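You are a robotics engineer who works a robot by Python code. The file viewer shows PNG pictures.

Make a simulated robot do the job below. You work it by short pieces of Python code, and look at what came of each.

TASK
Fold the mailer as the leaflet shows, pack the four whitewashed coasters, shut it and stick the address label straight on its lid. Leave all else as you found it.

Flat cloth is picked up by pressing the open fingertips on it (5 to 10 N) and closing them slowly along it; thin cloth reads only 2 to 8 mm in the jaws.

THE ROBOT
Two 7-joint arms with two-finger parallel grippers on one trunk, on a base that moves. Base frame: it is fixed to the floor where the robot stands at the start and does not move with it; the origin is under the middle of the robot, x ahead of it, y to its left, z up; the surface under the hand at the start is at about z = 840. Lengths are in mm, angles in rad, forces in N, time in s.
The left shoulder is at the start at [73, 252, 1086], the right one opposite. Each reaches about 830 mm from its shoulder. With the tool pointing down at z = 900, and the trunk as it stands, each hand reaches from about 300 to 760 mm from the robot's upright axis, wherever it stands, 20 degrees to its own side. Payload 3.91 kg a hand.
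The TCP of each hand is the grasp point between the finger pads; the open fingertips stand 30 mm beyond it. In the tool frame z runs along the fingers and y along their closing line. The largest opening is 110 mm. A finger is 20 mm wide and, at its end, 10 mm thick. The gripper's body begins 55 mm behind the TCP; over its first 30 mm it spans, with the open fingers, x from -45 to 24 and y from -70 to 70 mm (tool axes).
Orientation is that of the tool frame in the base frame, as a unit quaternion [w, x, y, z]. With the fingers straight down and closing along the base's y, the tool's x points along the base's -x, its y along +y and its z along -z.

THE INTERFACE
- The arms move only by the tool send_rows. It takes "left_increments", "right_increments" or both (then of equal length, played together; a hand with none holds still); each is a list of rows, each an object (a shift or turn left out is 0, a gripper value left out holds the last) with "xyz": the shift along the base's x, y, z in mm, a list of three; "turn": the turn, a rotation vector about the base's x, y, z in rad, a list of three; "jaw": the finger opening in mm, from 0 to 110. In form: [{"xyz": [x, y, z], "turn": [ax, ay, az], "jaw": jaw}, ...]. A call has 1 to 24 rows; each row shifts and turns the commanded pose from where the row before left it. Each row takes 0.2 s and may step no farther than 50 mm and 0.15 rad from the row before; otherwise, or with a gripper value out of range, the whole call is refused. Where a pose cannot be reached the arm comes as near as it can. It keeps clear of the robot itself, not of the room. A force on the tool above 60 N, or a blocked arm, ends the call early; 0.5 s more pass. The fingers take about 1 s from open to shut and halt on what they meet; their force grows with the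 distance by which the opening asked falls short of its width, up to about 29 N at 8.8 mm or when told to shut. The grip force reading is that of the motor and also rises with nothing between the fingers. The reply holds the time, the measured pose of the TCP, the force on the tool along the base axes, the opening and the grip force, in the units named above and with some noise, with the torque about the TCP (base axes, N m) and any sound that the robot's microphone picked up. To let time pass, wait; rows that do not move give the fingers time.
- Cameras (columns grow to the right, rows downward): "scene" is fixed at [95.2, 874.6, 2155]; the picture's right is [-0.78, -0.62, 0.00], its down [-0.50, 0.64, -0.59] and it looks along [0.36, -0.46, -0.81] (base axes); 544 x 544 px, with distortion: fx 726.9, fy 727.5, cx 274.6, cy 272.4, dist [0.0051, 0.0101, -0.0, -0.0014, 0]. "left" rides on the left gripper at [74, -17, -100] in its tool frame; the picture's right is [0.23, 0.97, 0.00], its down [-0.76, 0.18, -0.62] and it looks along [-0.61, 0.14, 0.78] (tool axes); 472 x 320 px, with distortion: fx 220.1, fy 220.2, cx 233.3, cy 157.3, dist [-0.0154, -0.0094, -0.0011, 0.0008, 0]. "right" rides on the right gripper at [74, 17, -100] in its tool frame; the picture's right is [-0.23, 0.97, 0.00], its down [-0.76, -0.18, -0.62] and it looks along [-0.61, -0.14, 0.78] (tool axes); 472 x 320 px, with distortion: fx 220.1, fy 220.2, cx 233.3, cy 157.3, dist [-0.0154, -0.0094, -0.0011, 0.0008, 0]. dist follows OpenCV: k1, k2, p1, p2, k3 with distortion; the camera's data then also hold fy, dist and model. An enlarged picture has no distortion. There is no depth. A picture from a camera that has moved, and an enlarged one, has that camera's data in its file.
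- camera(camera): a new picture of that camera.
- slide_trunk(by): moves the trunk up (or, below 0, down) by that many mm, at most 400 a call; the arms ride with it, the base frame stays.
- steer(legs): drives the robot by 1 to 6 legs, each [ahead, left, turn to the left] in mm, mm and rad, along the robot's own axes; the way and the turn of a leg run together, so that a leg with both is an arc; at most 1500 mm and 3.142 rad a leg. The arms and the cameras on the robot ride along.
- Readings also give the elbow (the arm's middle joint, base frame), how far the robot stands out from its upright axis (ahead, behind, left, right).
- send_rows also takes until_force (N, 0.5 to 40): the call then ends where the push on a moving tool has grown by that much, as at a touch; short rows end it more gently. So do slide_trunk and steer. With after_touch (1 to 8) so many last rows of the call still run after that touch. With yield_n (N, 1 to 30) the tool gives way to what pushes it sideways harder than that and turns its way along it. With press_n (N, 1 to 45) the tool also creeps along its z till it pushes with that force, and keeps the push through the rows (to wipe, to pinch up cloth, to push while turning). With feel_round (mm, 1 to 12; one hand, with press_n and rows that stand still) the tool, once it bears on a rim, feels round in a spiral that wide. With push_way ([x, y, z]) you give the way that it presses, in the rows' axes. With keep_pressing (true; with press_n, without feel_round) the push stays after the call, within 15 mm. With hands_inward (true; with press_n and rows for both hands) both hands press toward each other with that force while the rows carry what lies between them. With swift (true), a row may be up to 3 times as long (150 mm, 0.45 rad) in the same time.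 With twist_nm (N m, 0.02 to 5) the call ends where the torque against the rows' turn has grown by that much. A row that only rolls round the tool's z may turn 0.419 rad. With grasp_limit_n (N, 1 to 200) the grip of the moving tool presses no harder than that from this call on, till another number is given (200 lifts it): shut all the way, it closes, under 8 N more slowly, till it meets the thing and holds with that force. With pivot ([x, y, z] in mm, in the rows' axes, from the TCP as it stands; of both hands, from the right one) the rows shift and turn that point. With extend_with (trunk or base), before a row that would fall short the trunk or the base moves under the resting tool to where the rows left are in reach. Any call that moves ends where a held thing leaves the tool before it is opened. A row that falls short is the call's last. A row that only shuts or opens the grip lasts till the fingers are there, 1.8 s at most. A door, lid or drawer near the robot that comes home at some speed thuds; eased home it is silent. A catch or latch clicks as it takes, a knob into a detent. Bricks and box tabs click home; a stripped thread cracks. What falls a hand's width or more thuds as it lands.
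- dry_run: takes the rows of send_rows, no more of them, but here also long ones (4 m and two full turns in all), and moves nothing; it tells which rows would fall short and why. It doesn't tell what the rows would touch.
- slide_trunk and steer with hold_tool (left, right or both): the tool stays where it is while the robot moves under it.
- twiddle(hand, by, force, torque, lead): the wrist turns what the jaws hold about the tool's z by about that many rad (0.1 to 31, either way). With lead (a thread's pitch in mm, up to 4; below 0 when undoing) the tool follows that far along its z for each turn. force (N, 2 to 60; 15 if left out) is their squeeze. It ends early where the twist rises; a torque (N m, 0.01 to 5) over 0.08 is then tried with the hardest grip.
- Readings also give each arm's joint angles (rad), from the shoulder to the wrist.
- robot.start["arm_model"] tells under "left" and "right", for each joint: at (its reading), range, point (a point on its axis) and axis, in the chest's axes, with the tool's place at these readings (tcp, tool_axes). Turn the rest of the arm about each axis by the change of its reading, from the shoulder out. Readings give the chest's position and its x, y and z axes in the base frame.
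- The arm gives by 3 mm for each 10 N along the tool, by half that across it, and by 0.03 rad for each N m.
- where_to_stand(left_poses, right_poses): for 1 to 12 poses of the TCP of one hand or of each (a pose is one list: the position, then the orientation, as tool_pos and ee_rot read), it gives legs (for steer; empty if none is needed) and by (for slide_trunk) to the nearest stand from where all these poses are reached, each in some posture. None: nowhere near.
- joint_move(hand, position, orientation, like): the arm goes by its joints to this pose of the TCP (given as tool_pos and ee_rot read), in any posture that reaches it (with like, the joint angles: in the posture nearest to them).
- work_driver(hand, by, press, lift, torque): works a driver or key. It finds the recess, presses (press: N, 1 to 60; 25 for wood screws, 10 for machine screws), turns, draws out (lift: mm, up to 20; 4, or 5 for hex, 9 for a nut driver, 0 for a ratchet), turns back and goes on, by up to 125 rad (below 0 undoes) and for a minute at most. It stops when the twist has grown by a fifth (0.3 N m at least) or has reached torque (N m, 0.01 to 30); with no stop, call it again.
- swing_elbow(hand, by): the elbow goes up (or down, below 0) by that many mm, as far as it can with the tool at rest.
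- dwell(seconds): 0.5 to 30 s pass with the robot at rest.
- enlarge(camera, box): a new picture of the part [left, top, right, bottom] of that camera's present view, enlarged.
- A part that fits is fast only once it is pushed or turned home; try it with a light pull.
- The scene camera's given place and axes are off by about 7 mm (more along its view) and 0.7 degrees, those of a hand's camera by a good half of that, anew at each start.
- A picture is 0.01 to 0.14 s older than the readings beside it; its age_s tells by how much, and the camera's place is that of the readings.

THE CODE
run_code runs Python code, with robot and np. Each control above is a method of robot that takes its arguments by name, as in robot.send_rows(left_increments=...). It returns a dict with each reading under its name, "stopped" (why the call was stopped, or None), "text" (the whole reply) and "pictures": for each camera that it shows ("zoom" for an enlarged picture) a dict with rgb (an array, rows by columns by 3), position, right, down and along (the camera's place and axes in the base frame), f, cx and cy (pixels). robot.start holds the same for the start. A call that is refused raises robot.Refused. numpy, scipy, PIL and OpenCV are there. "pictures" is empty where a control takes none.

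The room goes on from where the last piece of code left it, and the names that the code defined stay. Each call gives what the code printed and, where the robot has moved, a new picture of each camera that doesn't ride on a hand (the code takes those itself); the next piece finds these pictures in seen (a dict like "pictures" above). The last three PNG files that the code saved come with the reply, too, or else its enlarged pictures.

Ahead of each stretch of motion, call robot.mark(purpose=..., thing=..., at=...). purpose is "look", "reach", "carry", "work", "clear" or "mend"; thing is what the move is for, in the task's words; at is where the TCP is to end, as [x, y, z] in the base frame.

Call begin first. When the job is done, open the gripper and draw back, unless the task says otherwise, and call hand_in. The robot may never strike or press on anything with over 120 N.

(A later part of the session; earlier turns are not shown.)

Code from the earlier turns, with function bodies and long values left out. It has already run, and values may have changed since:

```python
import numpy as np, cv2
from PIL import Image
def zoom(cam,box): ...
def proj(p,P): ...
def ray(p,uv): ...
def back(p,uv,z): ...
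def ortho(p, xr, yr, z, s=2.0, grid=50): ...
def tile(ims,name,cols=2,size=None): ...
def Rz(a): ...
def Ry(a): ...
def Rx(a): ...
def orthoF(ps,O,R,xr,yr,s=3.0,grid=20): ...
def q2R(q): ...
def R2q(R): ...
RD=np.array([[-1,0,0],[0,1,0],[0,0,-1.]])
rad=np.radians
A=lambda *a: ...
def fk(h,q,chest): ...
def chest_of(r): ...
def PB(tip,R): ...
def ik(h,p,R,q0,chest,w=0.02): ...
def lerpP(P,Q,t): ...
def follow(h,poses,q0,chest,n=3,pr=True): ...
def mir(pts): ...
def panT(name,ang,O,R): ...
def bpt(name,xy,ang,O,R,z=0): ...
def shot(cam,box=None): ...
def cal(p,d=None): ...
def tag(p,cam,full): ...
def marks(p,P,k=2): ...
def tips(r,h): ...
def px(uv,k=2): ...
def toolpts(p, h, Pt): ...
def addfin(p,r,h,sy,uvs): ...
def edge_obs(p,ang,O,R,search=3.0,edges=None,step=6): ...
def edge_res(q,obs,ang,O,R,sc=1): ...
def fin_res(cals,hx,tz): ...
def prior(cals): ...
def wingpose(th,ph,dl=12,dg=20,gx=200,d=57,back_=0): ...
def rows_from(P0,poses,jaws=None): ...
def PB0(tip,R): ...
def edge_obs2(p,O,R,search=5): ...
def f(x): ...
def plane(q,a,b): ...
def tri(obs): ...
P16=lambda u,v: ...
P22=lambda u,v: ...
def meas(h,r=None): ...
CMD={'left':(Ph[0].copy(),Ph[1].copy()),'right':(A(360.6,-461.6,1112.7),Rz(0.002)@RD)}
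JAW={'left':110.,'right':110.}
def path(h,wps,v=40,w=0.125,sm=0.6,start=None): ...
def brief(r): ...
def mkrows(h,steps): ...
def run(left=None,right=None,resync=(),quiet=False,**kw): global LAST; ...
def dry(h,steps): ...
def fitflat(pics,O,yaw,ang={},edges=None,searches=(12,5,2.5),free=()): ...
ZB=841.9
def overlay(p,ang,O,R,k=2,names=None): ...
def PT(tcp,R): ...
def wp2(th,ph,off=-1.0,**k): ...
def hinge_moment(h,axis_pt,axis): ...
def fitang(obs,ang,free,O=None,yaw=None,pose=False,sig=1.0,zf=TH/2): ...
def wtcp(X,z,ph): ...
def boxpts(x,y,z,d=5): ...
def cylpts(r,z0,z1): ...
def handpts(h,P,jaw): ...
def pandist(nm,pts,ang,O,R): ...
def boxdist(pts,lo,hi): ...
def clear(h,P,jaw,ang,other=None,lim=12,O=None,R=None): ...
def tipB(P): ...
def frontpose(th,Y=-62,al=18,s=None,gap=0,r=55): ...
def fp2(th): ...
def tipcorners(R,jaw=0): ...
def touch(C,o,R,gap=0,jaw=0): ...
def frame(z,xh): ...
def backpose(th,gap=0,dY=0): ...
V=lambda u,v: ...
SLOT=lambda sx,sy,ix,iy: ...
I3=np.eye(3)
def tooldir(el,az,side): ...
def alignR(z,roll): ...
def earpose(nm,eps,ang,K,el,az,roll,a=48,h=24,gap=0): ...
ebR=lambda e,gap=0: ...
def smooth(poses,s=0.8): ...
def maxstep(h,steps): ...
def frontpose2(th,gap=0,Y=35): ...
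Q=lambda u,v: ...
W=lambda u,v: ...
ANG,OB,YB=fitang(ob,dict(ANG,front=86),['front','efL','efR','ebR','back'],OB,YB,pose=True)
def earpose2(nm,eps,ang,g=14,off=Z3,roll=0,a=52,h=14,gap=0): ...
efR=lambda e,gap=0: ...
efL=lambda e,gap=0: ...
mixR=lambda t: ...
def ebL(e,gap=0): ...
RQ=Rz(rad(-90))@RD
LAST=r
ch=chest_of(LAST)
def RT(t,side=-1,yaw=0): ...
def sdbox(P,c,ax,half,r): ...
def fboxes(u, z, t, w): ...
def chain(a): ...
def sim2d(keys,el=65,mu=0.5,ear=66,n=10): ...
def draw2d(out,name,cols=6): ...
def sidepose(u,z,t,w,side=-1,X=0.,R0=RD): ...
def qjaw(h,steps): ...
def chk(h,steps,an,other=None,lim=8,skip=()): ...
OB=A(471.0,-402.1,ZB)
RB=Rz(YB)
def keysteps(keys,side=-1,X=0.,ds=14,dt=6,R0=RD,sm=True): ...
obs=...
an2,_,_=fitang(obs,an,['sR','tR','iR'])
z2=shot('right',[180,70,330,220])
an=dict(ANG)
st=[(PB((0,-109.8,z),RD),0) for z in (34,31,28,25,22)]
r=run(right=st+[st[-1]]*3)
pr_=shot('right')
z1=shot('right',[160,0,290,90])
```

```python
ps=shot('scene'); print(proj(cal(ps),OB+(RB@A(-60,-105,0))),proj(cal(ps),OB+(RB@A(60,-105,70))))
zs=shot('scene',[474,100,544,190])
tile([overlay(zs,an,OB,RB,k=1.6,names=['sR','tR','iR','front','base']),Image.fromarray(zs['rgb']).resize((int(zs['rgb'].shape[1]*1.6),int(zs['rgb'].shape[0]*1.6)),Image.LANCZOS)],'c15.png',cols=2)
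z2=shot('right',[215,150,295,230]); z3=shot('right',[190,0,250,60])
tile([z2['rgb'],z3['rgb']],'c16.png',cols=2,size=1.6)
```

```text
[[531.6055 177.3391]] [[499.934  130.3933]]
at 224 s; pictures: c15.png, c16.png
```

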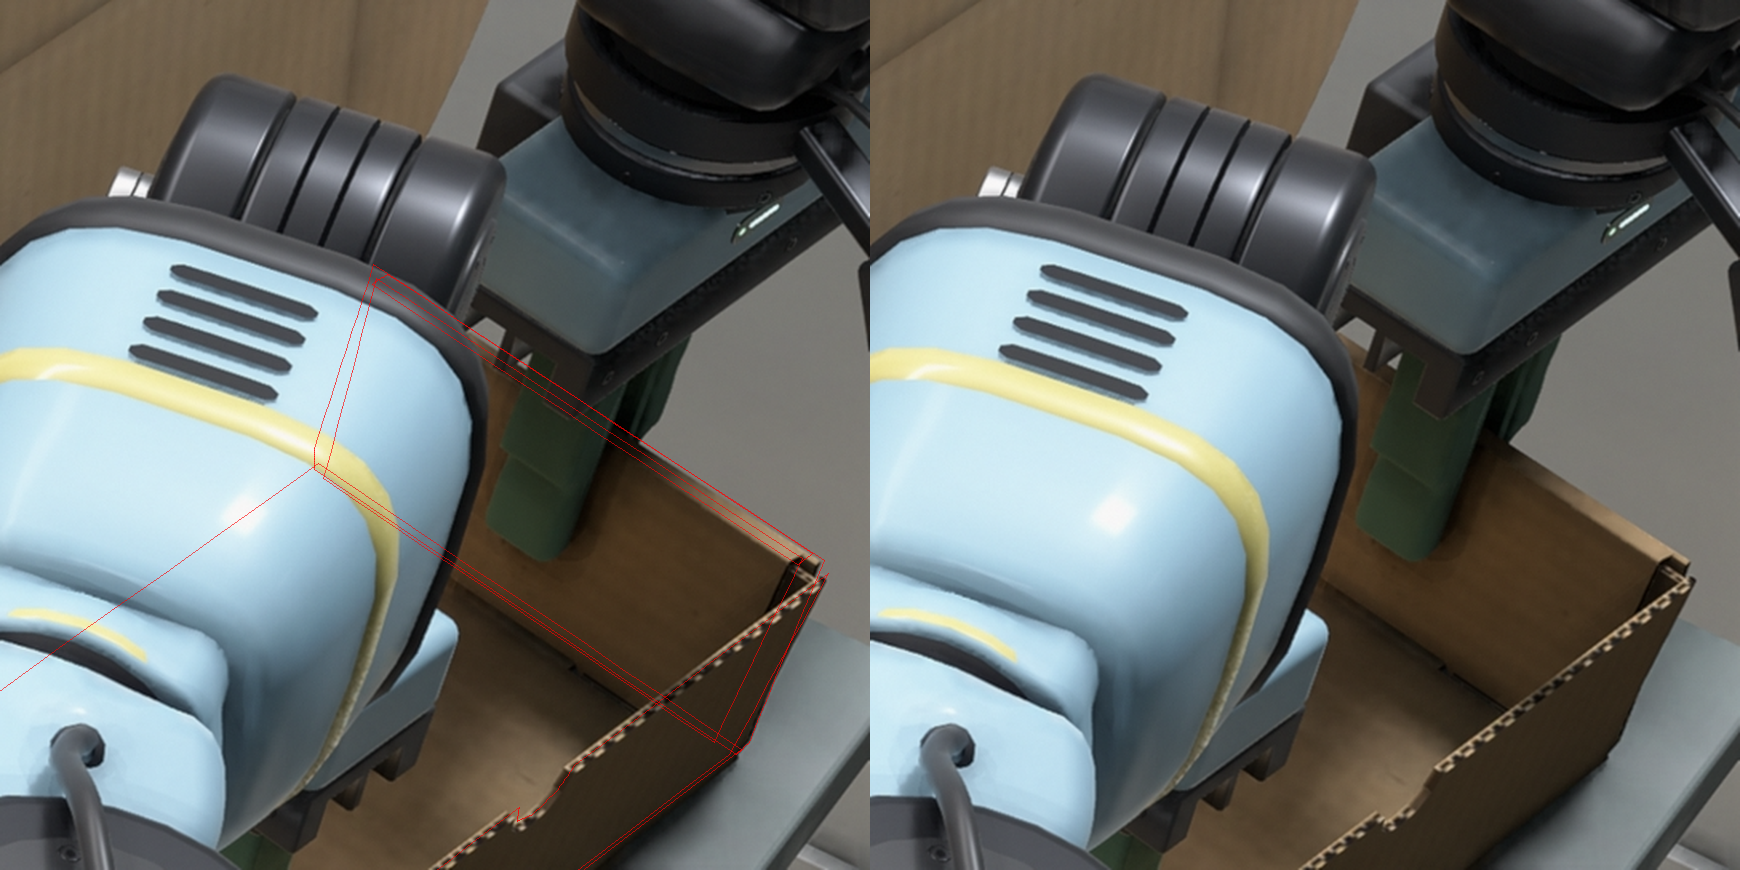

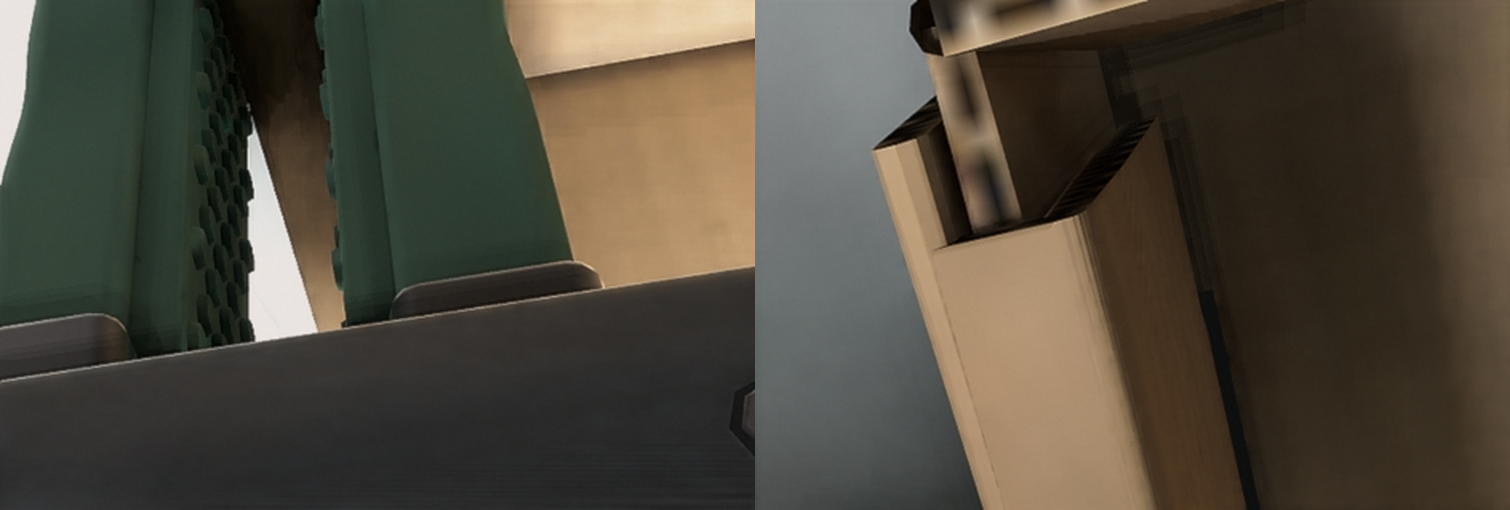

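```python
zs=shot('scene',[508,145,544,181])
def boost(a,g=0.55,lo=1,hi=99):
    a=a.astype(float); l,h=np.percentile(a,lo),np.percentile(a,hi); return (np.clip((a-l)/(h-l),0,1)**g*255).astype(np.uint8)
zb=dict(zs); zb['rgb']=boost(zs['rgb'])
tile([overlay(zb,an,OB,RB,k=1.6,names=['sR','tR','iR','base']),Image.fromarray(zb['rgb']).resize((870,870),Image.LANCZOS)],'c17.png',cols=2)
```

```text
at 224 s; pictures: c17.png
```

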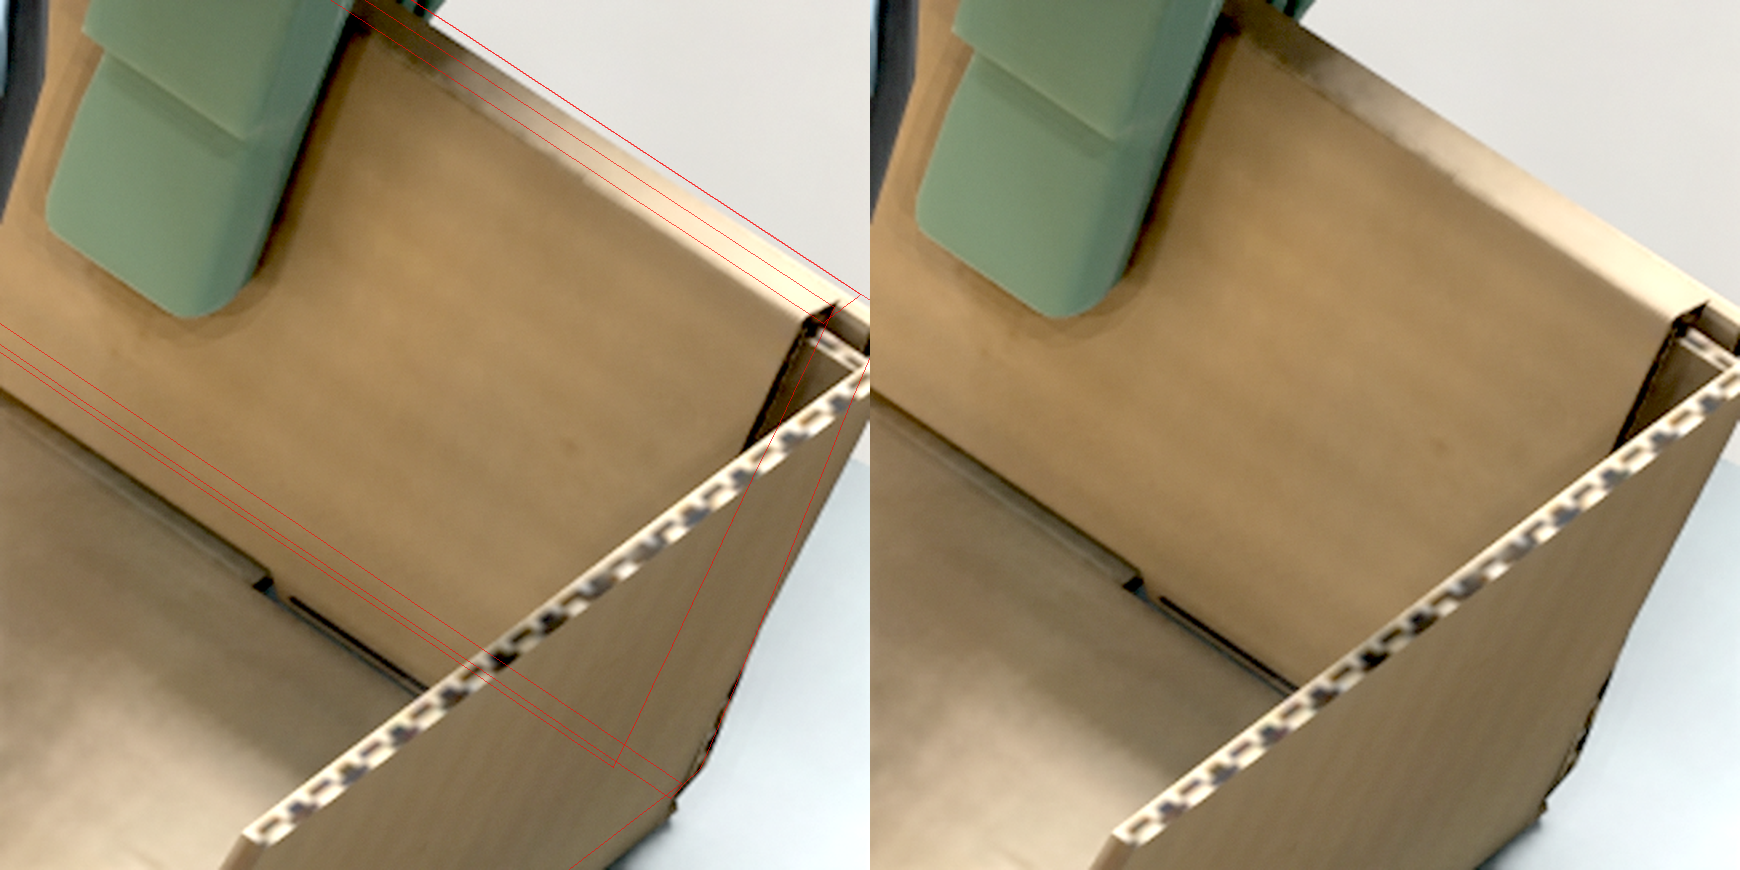

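```python
st=[(PB((0,-109.8,z),RD),0) for z in (19.5,17,15,13)]
r=run(right=st+[st[-1]]*3)
def snd(r): return [l for l in r['text'].split('\n') if any(w in l.lower() for w in('sound','click','thud','heard','crack'))]
print(snd(r),r.get('right_mean force'),(RB.T@(meas('right')[0]-OB)-[0,0,30]).round(1))
zs=shot('scene',[508,145,544,181]); Image.fromarray(boost(zs['rgb'])).resize((870,870),Image.LANCZOS).save('c18.png')
```

```text
t 225.0 stopped None
l pos [ 481.3 -347.5  872. ] dcmd [ 1.1 -0.  -0.9] drot 0.005 F [2.3, 2.6, 19.8] M [0.13, 0.27, -0.03] jaw 49.6 grip 0.0
r pos [ 449.7 -509.1  898.5] dcmd [-0.5  0.8 13.6] drot 0.010 F [-0.2, -6.6, 28.1] M [-0.18, 0.02, 0.02] jaw 9.1 grip 23.8
right joints allow a turn about the tool's z of: [4.538, -1.396]
heard: click, click
['heard: click, click'] [-1.13, -6.37, 28.82] [  -0.7 -109.1   26.6]
at 225 s; pictures: scene, c18.png
```

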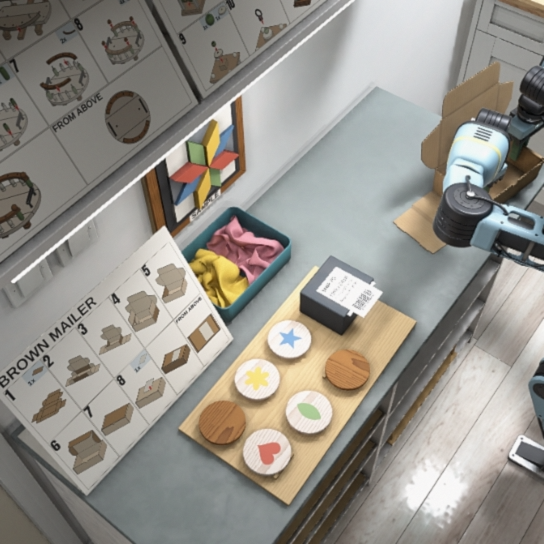

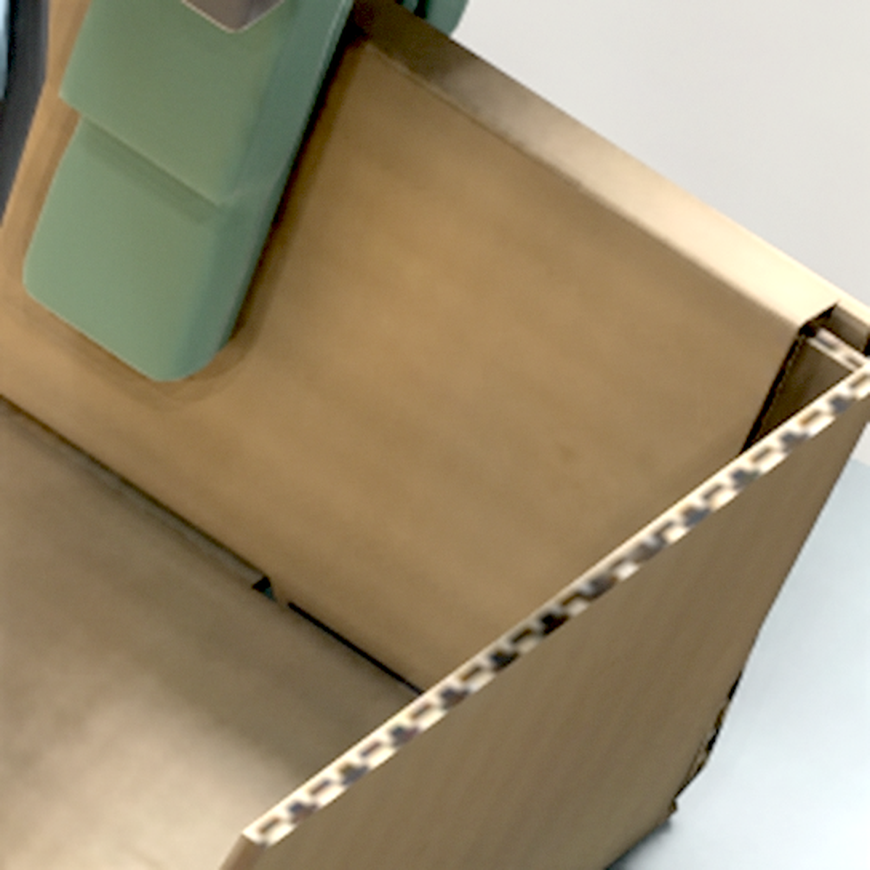

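```python
ANG.update(sR=90,tR=92,iR=88,efR=90,ebR=90,front=85,back=83.5)
OB1,RB1=OB.copy(),RB.copy()
GRIP=A(0,-109.6,27)          # right fingertip in the box frame
def boxpose(O,yaw,tilt=0,lift=0):
    R=Rz(rad(yaw))@Rx(rad(tilt)); e=A(0,-113.25,-1.25); return O+Rz(rad(yaw))@e-R@e+A(0,0,lift),R
def holdR(B,g=None,R0=RD):
    g=GRIP if g is None else g; R=B[1]@R0; return B[0]+B[1]@g-30*R[:,2],R
OB2=A(466,-401,ZB)
B1=(OB1,RB1); BT=boxpose(OB2,0,13,2)
ts=[0,0,0,0,0.03,0.12,0.27,0.45,0.63,0.8,0.93,1]
Bs=[lerpP(B1,BT,t) for t in ts]; Bs=[(b[0]+A(0,0,4*np.sin(np.pi*t)),b[1]) for b,t in zip(Bs,ts)]
sr=[(holdR(b),0) for b in Bs]; sr[0]=(PB((0,-109.7,19),RD),0)
CMD['left']=(A(480.4,-347.5,862.6),CMD['left'][1])
w1=[(PB((0,55,20),RQ),50,20),(PB((-2,58,125),RQ),46,34)]
OB,YB,RB=OB2,0.,I3.copy()
w1+=[(PB((0,180,160),Rx(rad(-18))@Rz(rad(-50))@RD),20,38),(sidepose(285,110,45,4,side=1),4,36),(sidepose(285,35,60,4,side=1),4,26)]
sl=qjaw('left',path('left',w1,sm=0.6))
print(maxstep('left',sl),maxstep('right',sr))
for i,(P,j) in enumerate(sl):
    k=min(i,len(Bs)-1); c=clear('left',P,j,ANG,other=(sr[k][0],9),lim=15,O=Bs[k][0],R=Bs[k][1])
    if c: print(i,tipB(P),c)
print('panel edge',bpt('iL',[(0,255)],ANG,*BT,0).round(0),'lid top',bpt('flap',[(330,0)],ANG,*BT,0).round(0))
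print(robot.dry_run(left_increments=mkrows('left',sl))['text'],robot.dry_run(right_increments=mkrows('right',sr))['text'])
ch=chest_of(LAST); _=follow('left',[s[0] for s in sl[::3]]+[sl[-1][0],sidepose(222,22,60,4,side=1),sidepose(168,42,60,4,side=1),sidepose(115,52,50,53,side=1),sidepose(115,35,0,10,side=1)],LAST['left_joint angles'],ch)
```

```text
(np.float64(33.0), np.float64(0.123), 25) (np.float64(8.0), np.float64(0.053), 12)
0 [15. 53. -1.] {'f:base': -0.0, 'counter': 0.2}
23 [  0. 284.  46.] {'disp': 8.8}
24 [  0. 284.  37.] {'disp': 0.0}
panel edge [[ 466. -156.  927.]] lid top [[ 574. -462. 1122.]]
Traceback (most recent call last):
  File "code95", line 24, in <module>
    print(robot.dry_run(left_increments=mkrows('left',sl))['text'],robot.dry_run(right_increments=mkrows('right',sr))['text'])
          ~~~~~~~~~~~~~^^^^^^^^^^^^^^^^^^^^^^^^^^^^^^^^^^^
Refused: the rows must be a list of 1 to 24 entries
at 225 s; pictures: none, as the robot has not moved
```

```python
OB2=A(462,-420,ZB); BT=boxpose(OB2,5,13,2)
ts=[0,0,0,0,0.03,0.1,0.22,0.37,0.53,0.69,0.83,0.94,1]
Bs=[lerpP(B1,BT,t) for t in ts]; Bs=[(b[0]+A(0,0,4*np.sin(np.pi*t)),b[1]) for b,t in zip(Bs,ts)]
sr=[(holdR(b),0) for b in Bs]
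OB,YB,RB=OB1,rad(-10.9),RB1
sr[0]=(PB((0,-109.7,19),RD),0)
w1=[(PB((0,55,20),RQ),50,20),(PB((-2,58,125),RQ),46,36)]
OB,YB,RB=OB2,rad(5),Rz(rad(5))
w1+=[(PB((0,185,160),Rx(rad(-18))@Rz(rad(-50))@RD),20,40),(sidepose(275,115,45,4,side=1),4,38),(sidepose(272,32,60,4,side=1),4,28)]
sl=qjaw('left',path('left',w1,sm=0.6,w=0.14))
print(maxstep('left',sl),maxstep('right',sr))
for i,(P,j) in enumerate(sl):
    k=min(i,len(Bs)-1); c=clear('left',P,j,ANG,other=(sr[k][0],9),lim=30,O=Bs[k][0],R=Bs[k][1])
    if c: print(i,tipB(P),c)
print('panel edge',((bpt('iL',[(0,255)],ANG,*BT,0)-OB)@RB).round(0))
dry('left',sl); dry('right',sr)
ch=chest_of(LAST); _=follow('left',[s[0] for s in sl[::3]]+[sl[-1][0],sidepose(222,22,60,4,side=1),sidepose(168,42,60,4,side=1),sidepose(115,52,50,53,side=1),sidepose(115,35,0,10,side=1)],LAST['left_joint angles'],ch)
```

```text
(np.float64(33.7), np.float64(0.137), 24) (np.float64(8.0), np.float64(0.057), 13)
0 [25. 70. -1.] {'f:base': 0.1, 'f:front': 28.6, 'B:front': 23.4, 'B:back': 26.2, 'B:lid': 23.5, 'counter': 0.1}
1 [25. 70. 17.] {'f:base': 16.2, 'B:lid': 26.2, 'counter': 18.9}
20 [ -0. 272.  91.] {'f:iL': 23.7}
21 [ -0. 272.  66.] {'f:iL': 20.3}
22 [  0. 271.  44.] {'disp': 24.4}
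23 [  0. 271.  34.] {'counter': 24.7, 'disp': 11.2}
panel edge [[ -0. 245.  85.]]
left 24 rows: every row is in reach
right 13 rows: every row is in reach
l [ 481. -348.  871.] err 0.0 0.00 [ 2.2   0.36 -1.73  1.75  1.63 -1.43 -0.39] elbow [ 392.  -55. 1103.] wrist [ 481. -348. 1061.]
l [ 481. -346.  952.] err 0.0 0.00 [ 2.36  0.37 -1.69  1.74  1.79 -1.51 -0.41] elbow [ 384.  -53. 1154.] wrist [ 481. -346. 1142.]
l [ 472. -318. 1004.] err 0.0 0.00 [ 2.42  0.48 -1.61  1.78  1.9  -1.55 -0.24] elbow [ 365.  -17. 1172.] wrist [ 476. -304. 1194.]
l [ 458. -270. 1018.] err 0.0 0.00 [ 2.39  0.69 -1.52  1.91  1.93 -1.52  0.09] elbow [ 335.   45. 1155.] wrist [ 462. -232. 1204.]
l [ 445. -224. 1027.] err 0.0 0.00 [ 2.32  0.9  -1.42  2.02  1.95 -1.49  0.39] elbow [ 294.   98. 1131.] wrist [ 442. -162. 1207.]
l [ 441. -182. 1008.] err 0.0 0.00 [ 2.15  1.1  -1.32  2.04  2.02 -1.39  0.55] elbow [ 246.  138. 1093.] wrist [ 443.  -86. 1172.]
l [ 438. -141.  986.] err 0.0 0.00 [ 1.9   1.29 -1.17  2.04  2.12 -1.26  0.67] elbow [ 190.  166. 1065.] wrist [ 431.  -15. 1129.]
l [ 436. -125.  926.] err 0.0 0.00 [ 1.4   1.36 -0.9   2.01  2.24 -1.06  0.47] elbow [ 151.  175. 1033.] wrist [ 423.   28. 1037.]
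l [ 436. -124.  891.] err 0.0 0.00 [ 0.85  1.18 -0.35  1.96  2.14 -1.15  0.42] elbow [138. 159. 959.] wrist [422.  40. 986.]
l [ 440. -174.  881.] err 0.0 0.00 [ 0.86  0.98 -0.32  2.01  1.92 -1.2   0.6 ] elbow [158. 126. 906.] wrist [426. -10. 976.]
l [ 445. -228.  901.] err 0.0 0.00 [ 1.    0.89 -0.43  2.07  1.79 -1.18  0.79] elbow [193. 104. 894.] wrist [431. -64. 996.]
l [ 451. -300.  933.] err 0.0 0.00 [ 1.38  0.77 -0.74  2.11  1.59 -1.24  1.15] elbow [274.  72. 926.] wrist [ 439. -154. 1056.]
l [ 452. -310.  907.] err 0.0 0.00 [ 2.23  0.5  -1.65  1.93  1.66 -1.52  1.5 ] elbow [ 376.  -12. 1111.] wrist [ 452. -310. 1097.]
at 225 s; pictures: scene
```

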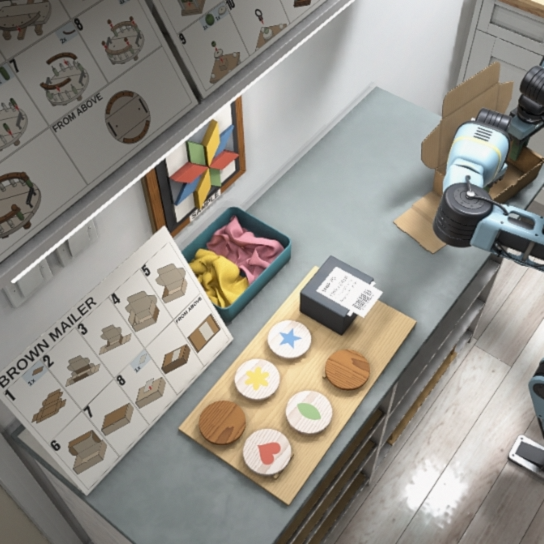

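```python
w1[-2:]=[(sidepose(272,120,45,4,side=1),4,38),(sidepose(266,48,60,4,side=1),4,28)]
sl=qjaw('left',path('left',w1,sm=0.6,w=0.14)); print(maxstep('left',sl))
robot.mark(purpose='reach',thing='mailer: left side panel (right hand tips the box to raise it)',at=list(sl[-1][0][0].round(0)))
r=run(left=sl,right=sr); print(snd(r))
pl=shot('left'); pr_=shot('right')
tile([overlay(pl,ANG,*BT),overlay(pr_,ANG,*BT)],'c19.png',cols=1)
```

```text
(np.float64(33.1), np.float64(0.135), 24)
t 230.3 stopped None
l pos [ 437.1 -128.1  909. ] dcmd [0.5 2.  2.4] drot 0.004 F [-0.8, 0.2, -0.2] M [0.0, 0.01, -0.02] jaw 4.0 grip 0.1
r pos [ 472.8 -540.3  899.8] dcmd [ 0.1  2.  -0.4] drot 0.005 F [0.2, -0.1, -0.1] M [-0.08, 0.0, 0.01] jaw 8.9 grip 23.0
left joints allow a turn about the tool's z of: [3.316, -2.793]
right joints allow a turn about the tool's z of: [4.887, -0.873]
[]
at 230 s; pictures: scene, c19.png
```

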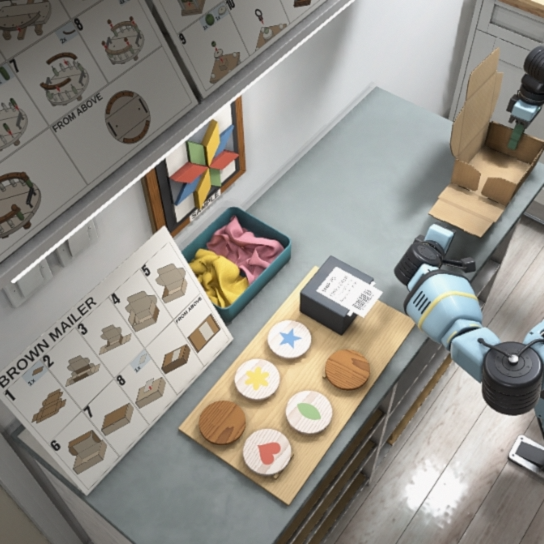

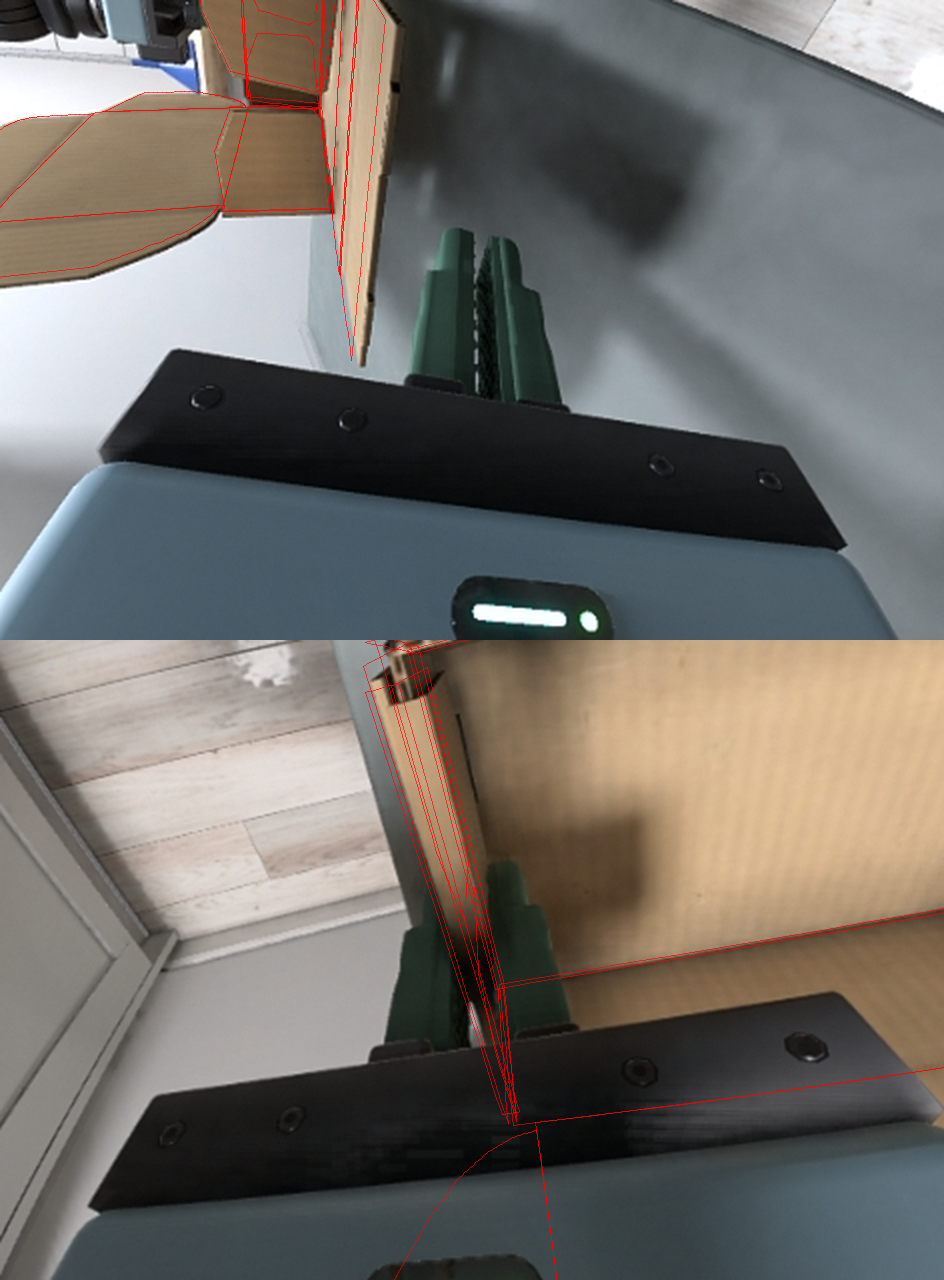

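```python
rr=robot.camera(camera='left'); print([k for k in rr if 'pos' in k])
if 'left_tool_pos' in rr:
    print(meas('left',rr)[0]-CMD['left'][0],meas('right',rr)[0]-CMD['right'][0]); CMD['left']=(meas('left',rr)[0],CMD['left'][1])
else: CMD['left']=(CMD['left'][0]+A(.3,1,1.5),CMD['left'][1])
B0=boxpose(OB2,5,0,-1.0)
ts=[0,0,0,0.04,0.16,0.33,0.52,0.7,0.85,0.96,1,1]
Bs=[lerpP(BT,B0,t) for t in ts]; sr=[(holdR(b),0) for b in Bs]
KL=[(254,36),(238,25),(222,21),(215,21),(212,22),(209,24),(206,26),(202,28),(198,30),(194,32),(191,33),(190,33)]
sl=[(sidepose(u,z,60,4,side=1),4) for u,z in KL]
print(maxstep('left',sl),maxstep('right',sr))
for i in range(4): print(i,clear('left',sl[i][0],4,ANG,lim=20,O=Bs[i][0],R=Bs[i][1]))
robot.mark(purpose='work',thing='mailer: fold the left side wall up',at=list(sl[-1][0][0].round(0)))
r=run(left=sl,right=sr); print(snd(r))
pl=shot('left'); pr_=shot('right')
an=dict(ANG); an.update(sL=31,tL=5,iL=3)
tile([overlay(pl,an,OB,RB),overlay(pr_,an,OB,RB)],'c20.png',cols=1)
```

```text
[]
(np.float64(19.4), np.float64(0.0), 12) (np.float64(2.5), np.float64(0.043), 12)
0 {}
1 {'counter': 17.7}
2 {'counter': 13.7}
3 {'f:iL': 17.2, 'counter': 13.7}
t 232.9 stopped None
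l pos [ 443.9 -207.   891.3] dcmd [ 0.6 -1.2 -0.3] drot 0.006 F [0.5, 2.1, -1.3] M [0.01, 0.03, 0.0] jaw 3.8 grip 0.0
r pos [ 472.5 -527.2  897.9] dcmd [0.9 2.  0. ] drot 0.006 F [1.1, -2.6, 2.8] M [0.03, -0.19, -0.11] jaw 8.9 grip 23.5
left joints allow a turn about the tool's z of: [3.491, -2.967]
right joints allow a turn about the tool's z of: [4.887, -1.047]
[]
at 233 s; pictures: scene, c20.png
```

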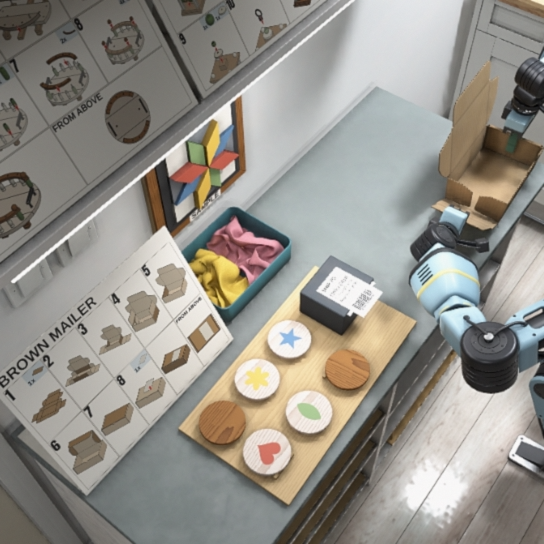

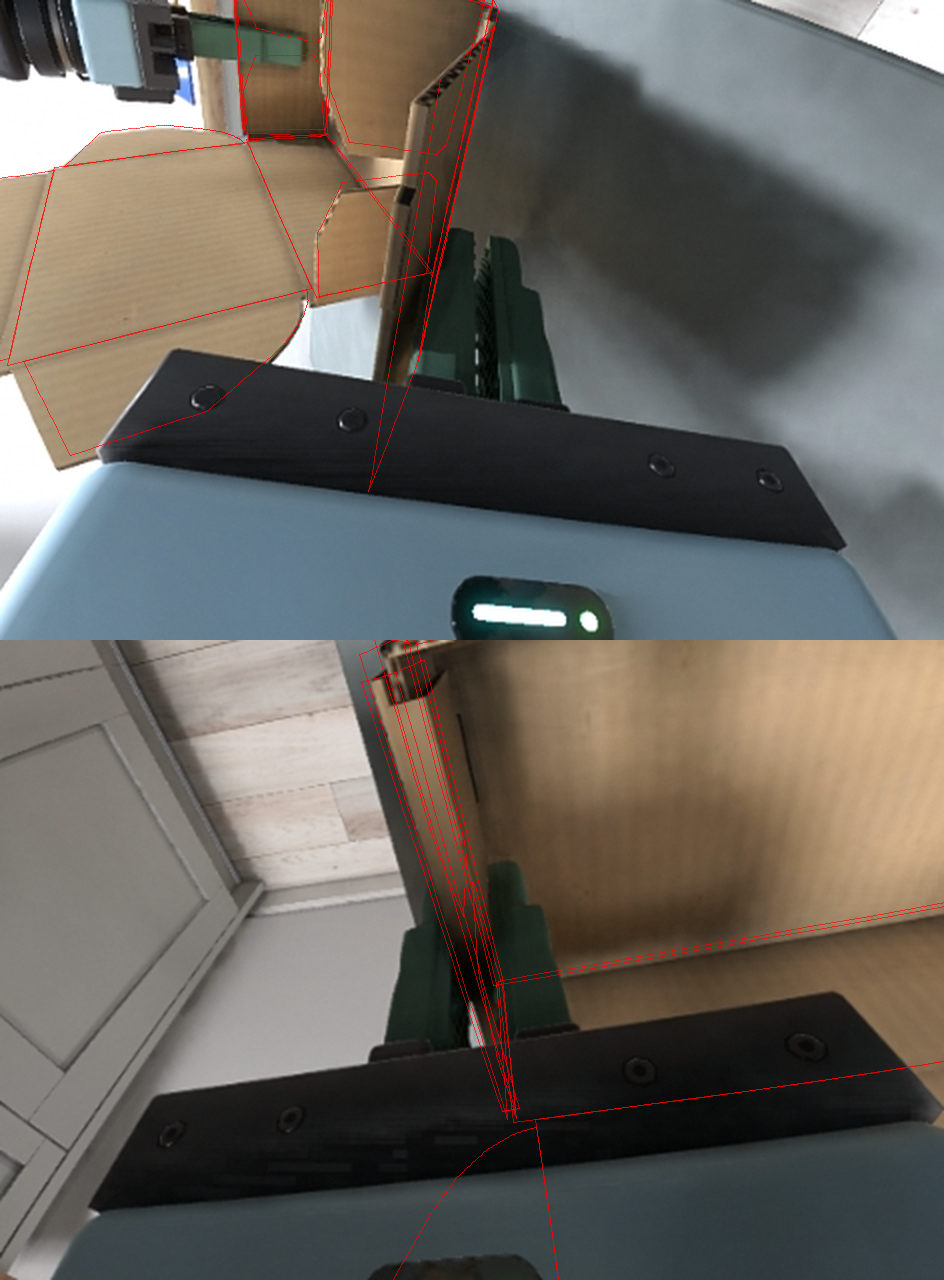

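```python
obs=[(pr_,'sR',(-69.8,-181.7),px((371,42)),-1.25),(pr_,'iR',(-62.7,-254.8),px((444,31)),-1.25),(pl,'ebL',(134.5,109.5),px((313,307)),-1.25),(pl,'ebL',(131.8,149),px((316,238)),-1.25),(pl,'ebL',(118.5,173.8),px((341,191)),-1.25),(pl,'efL',(-118.5,173.8),px((341,153)),-1.25),(pl,'wL',(241,160.7),px((58,469)),1.25),(pl,'sL',(-69.8,181.7),px((497,12)),-1.25),(pl,'iL',(-62.7,254.8),px((415,104)),0),(pl,'back',(136.3,-101.3),px((248,143)),1.25),(pl,'lid',(268,-101.3),px((53,172)),1.25)]
an,O_,y_=fitang(obs,an,['front','back','lid','efL','ebL','sL','tL'],pose=True)
zs=shot('scene',[420,90,544,240]); zz=shot('left',[130,0,290,170])
tile([overlay(zs,an,O_,Rz(y_),k=1.6),overlay(zz,an,O_,Rz(y_),k=1.8)],'c21.png',cols=2)
print((Rz(y_).T@(meas('right')[0]-O_)).round(1))
```

```text
{'front': 82.3, 'back': 84.4, 'lid': -3.1, 'efL': 88.1, 'ebL': 93.7, 'sL': 34.8, 'tL': 2.2} [ 465.  -416.9  841.9] yaw 5.07 res [-0.4 -0.6  0.3 -0.6  4.5 -0.3  1.8  0.5  1.4 -2.2  2.4 -2.1  4.2 -2.1 -0.9  3.2  0.3 -1.   0.3  3.3  0.6 -1.3]
[  -2.3 -110.5   56. ]
at 233 s; pictures: c21.png
```

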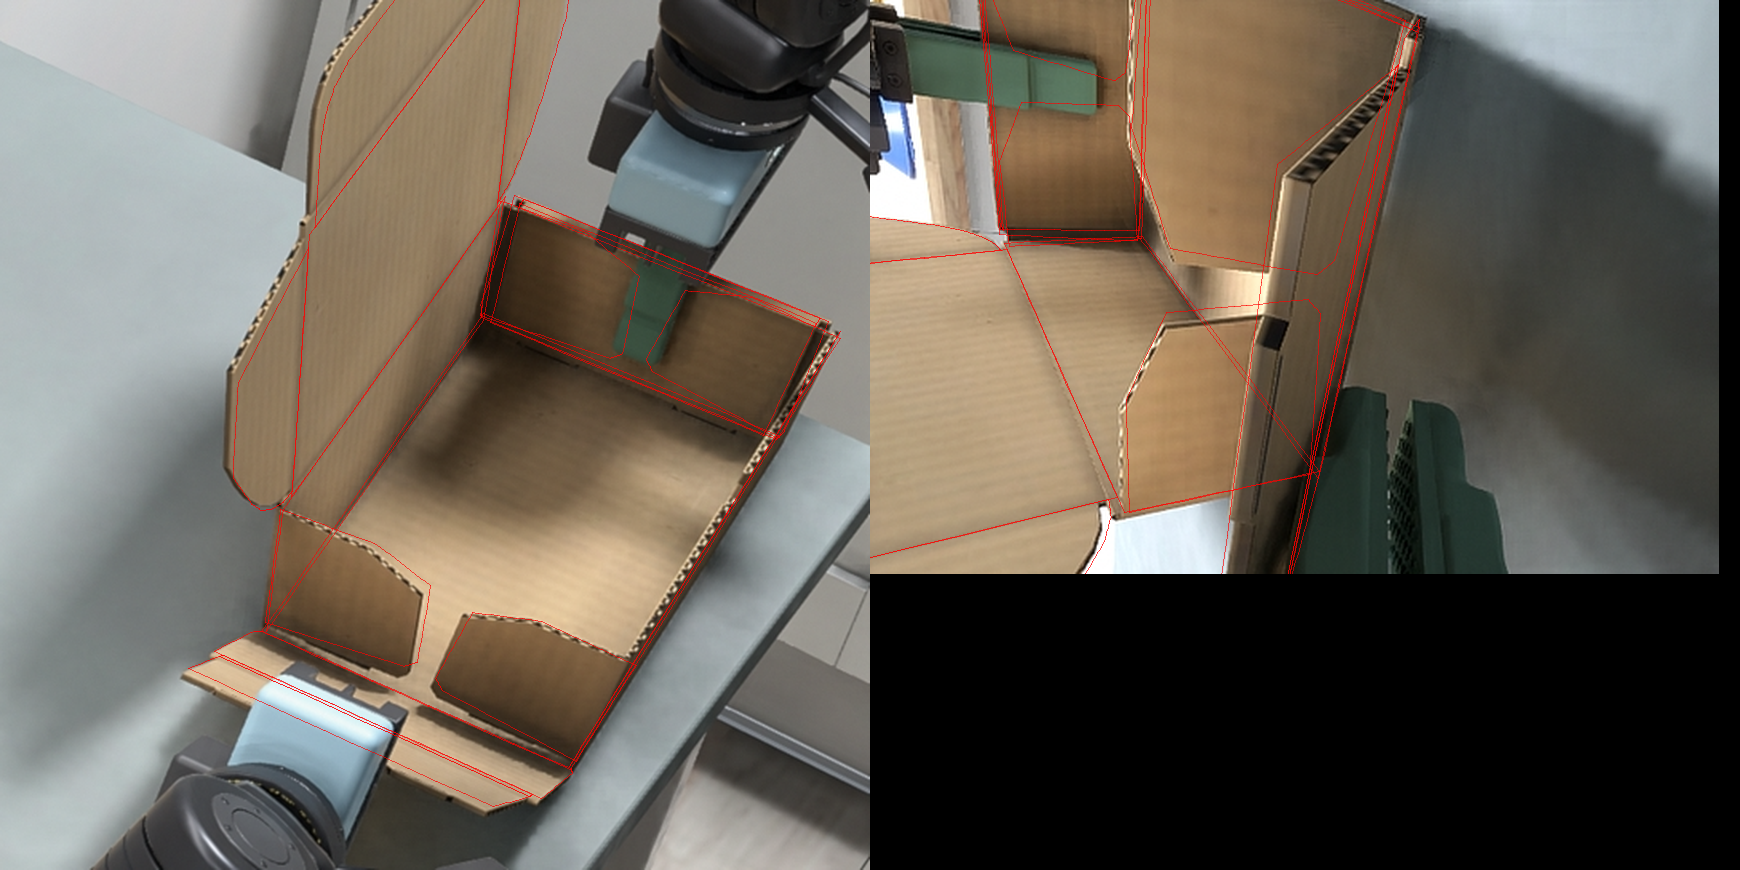

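```python
OB=A(465,-418,ZB); YB=rad(4.8); RB=Rz(YB); ANG.update(front=84.5,back=83.5)
K1=[(188,33,60,4),(168,42,60,4),(150,45,60,25),(132,48,58,50),(116,52,50,52),(115,52,32,48),(114.5,52,15,44)]
CMD['left']=(CMD['left'][0]+A(.3,-.8,-.3),CMD['left'][1])
st=qjaw('left',keysteps(K1,side=1))
print(maxstep('left',st),[round(s[1]) for s in st]); dry('left',st)
robot.mark(purpose='work',thing='mailer: fold the left side wall up and roll its inner panel over the ears',at=list(st[-1][0][0].round(0)))
r=run(left=st,until_force=9)
print(tipB(meas('left')),snd(r))
pl=shot('left'); pr_=shot('right')
an=dict(ANG); an.update(sL=90,tL=90,iL=12,efL=90,ebL=90)
tile([overlay(pl,an,OB,RB),overlay(pr_,an,OB,RB)],'c22.png',cols=1)
```

```text
(np.float64(16.1), np.float64(0.101), 13) [4, 8, 20, 32, 43, 52, 52, 52, 52, 48, 48, 48, 44]
left 13 rows: every row is in reach
t 237.1 stopped stopped in row 7 (left hand): the force on the tool changed by as much as was asked; the commanded pose now lies on the row's line, as far along as the tool got
l pos [ 454.2 -273.2  927.2] dcmd [-2.3 44.1 -1.4] drot 0.716 F [-0.3, 2.3, 0.3] M [-0.05, 0.06, 0.01] jaw 51.7 grip 0.1
r pos [ 473.  -528.4  897.3] dcmd [ 1.4  0.8 -0.6] drot 0.013 F [0.7, -3.3, 0.7] M [-0.04, -0.02, -0.04] jaw 8.9 grip 23.1
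left joints allow a turn about the tool's z of: [3.84, -2.793]
stopped in row 7 (left hand): the force on the tool changed by as much as was asked; the commanded pose now lies on the row's line, as far along as the tool got
[  1. 120.  69.] []
at 237 s; pictures: scene, c22.png
```

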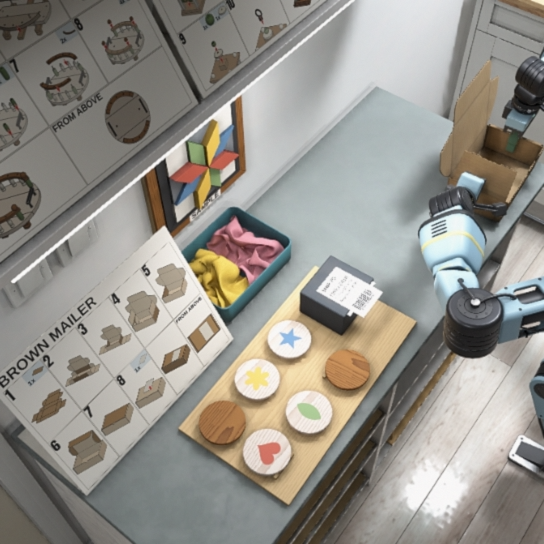

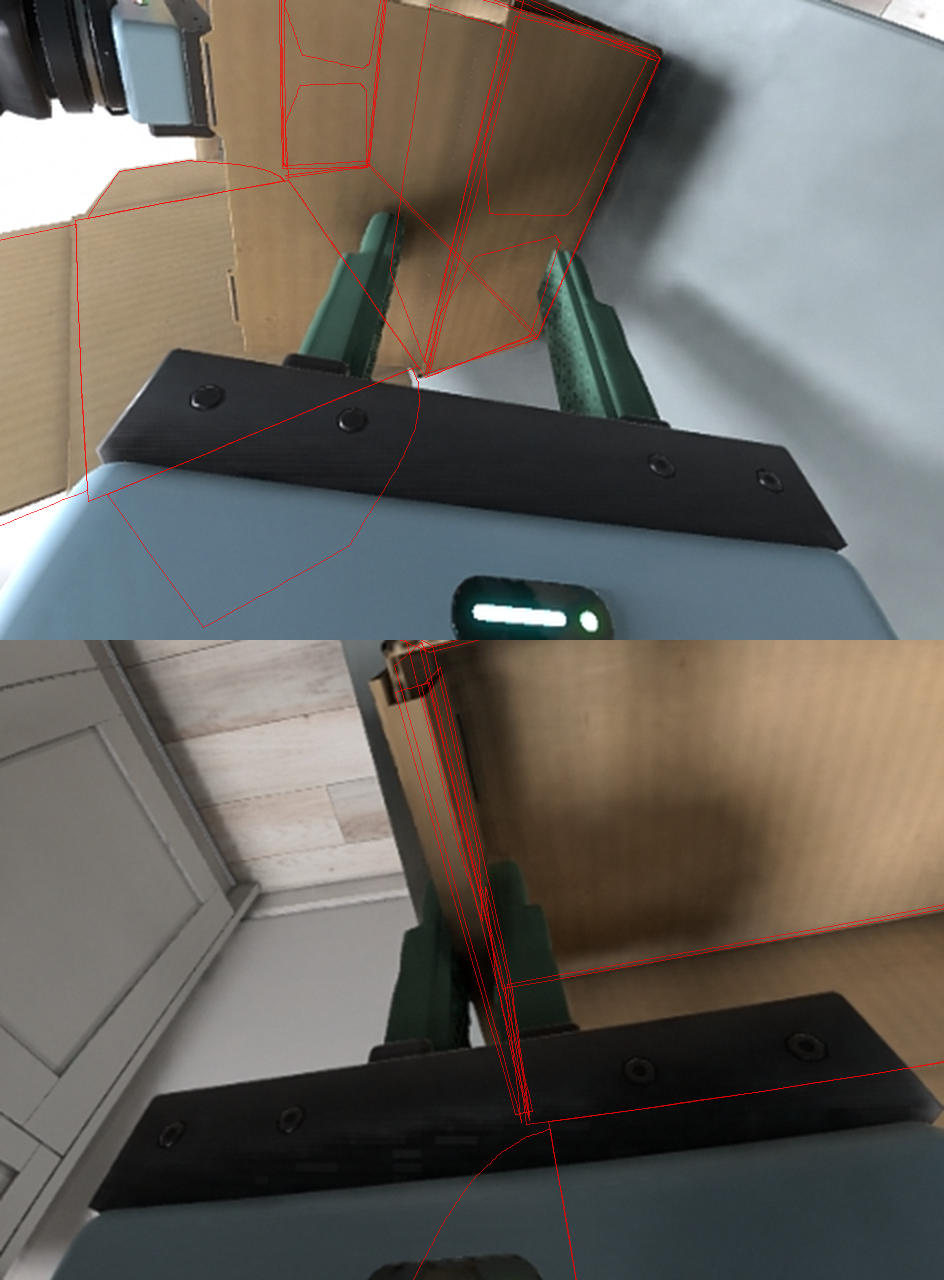

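```python
obs=[(pl,'iL',(62.7,254.8),px((243,351)),-1.25),(pl,'sL',(69.8,181.7),px((425,377)),-1.25),(pl,'sL',(68,112),px((541,336)),-1.25),(pl,'sL',(-68,112),px((660,52)),-1.25),(pl,'sL',(-69.8,181.7),px((515,10)),-1.25),(pl,'iL',(-66,187.7),px((492,22)),-1.25)]
an=dict(ANG); an.update(sL=90,tL=15,iL=5,efL=90,ebL=90)
an,O_,y_=fitang(obs,an,['sL','tL','iL'],pose=True)
zs=shot('scene',[430,110,544,230]); zz=shot('left',[100,0,350,200])
tile([overlay(zs,an,O_,Rz(y_),k=1.5),overlay(zz,an,O_,Rz(y_),k=1.9)],'c23.png',cols=2)
print((Rz(y_).T@(meas('right')[0]-O_)).round(1))
```

```text
{'sL': 90.2, 'tL': 18.9, 'iL': 5.9} [ 464.8 -420.1  841.9] yaw 5.31 res [ 2.7  0.8  0.9 -1.8 -1.   0.3  0.4  0.6  0.2 -0.1 -0.7 -0.4]
[  -1.8 -108.6   55.4]
at 237 s; pictures: c23.png
```

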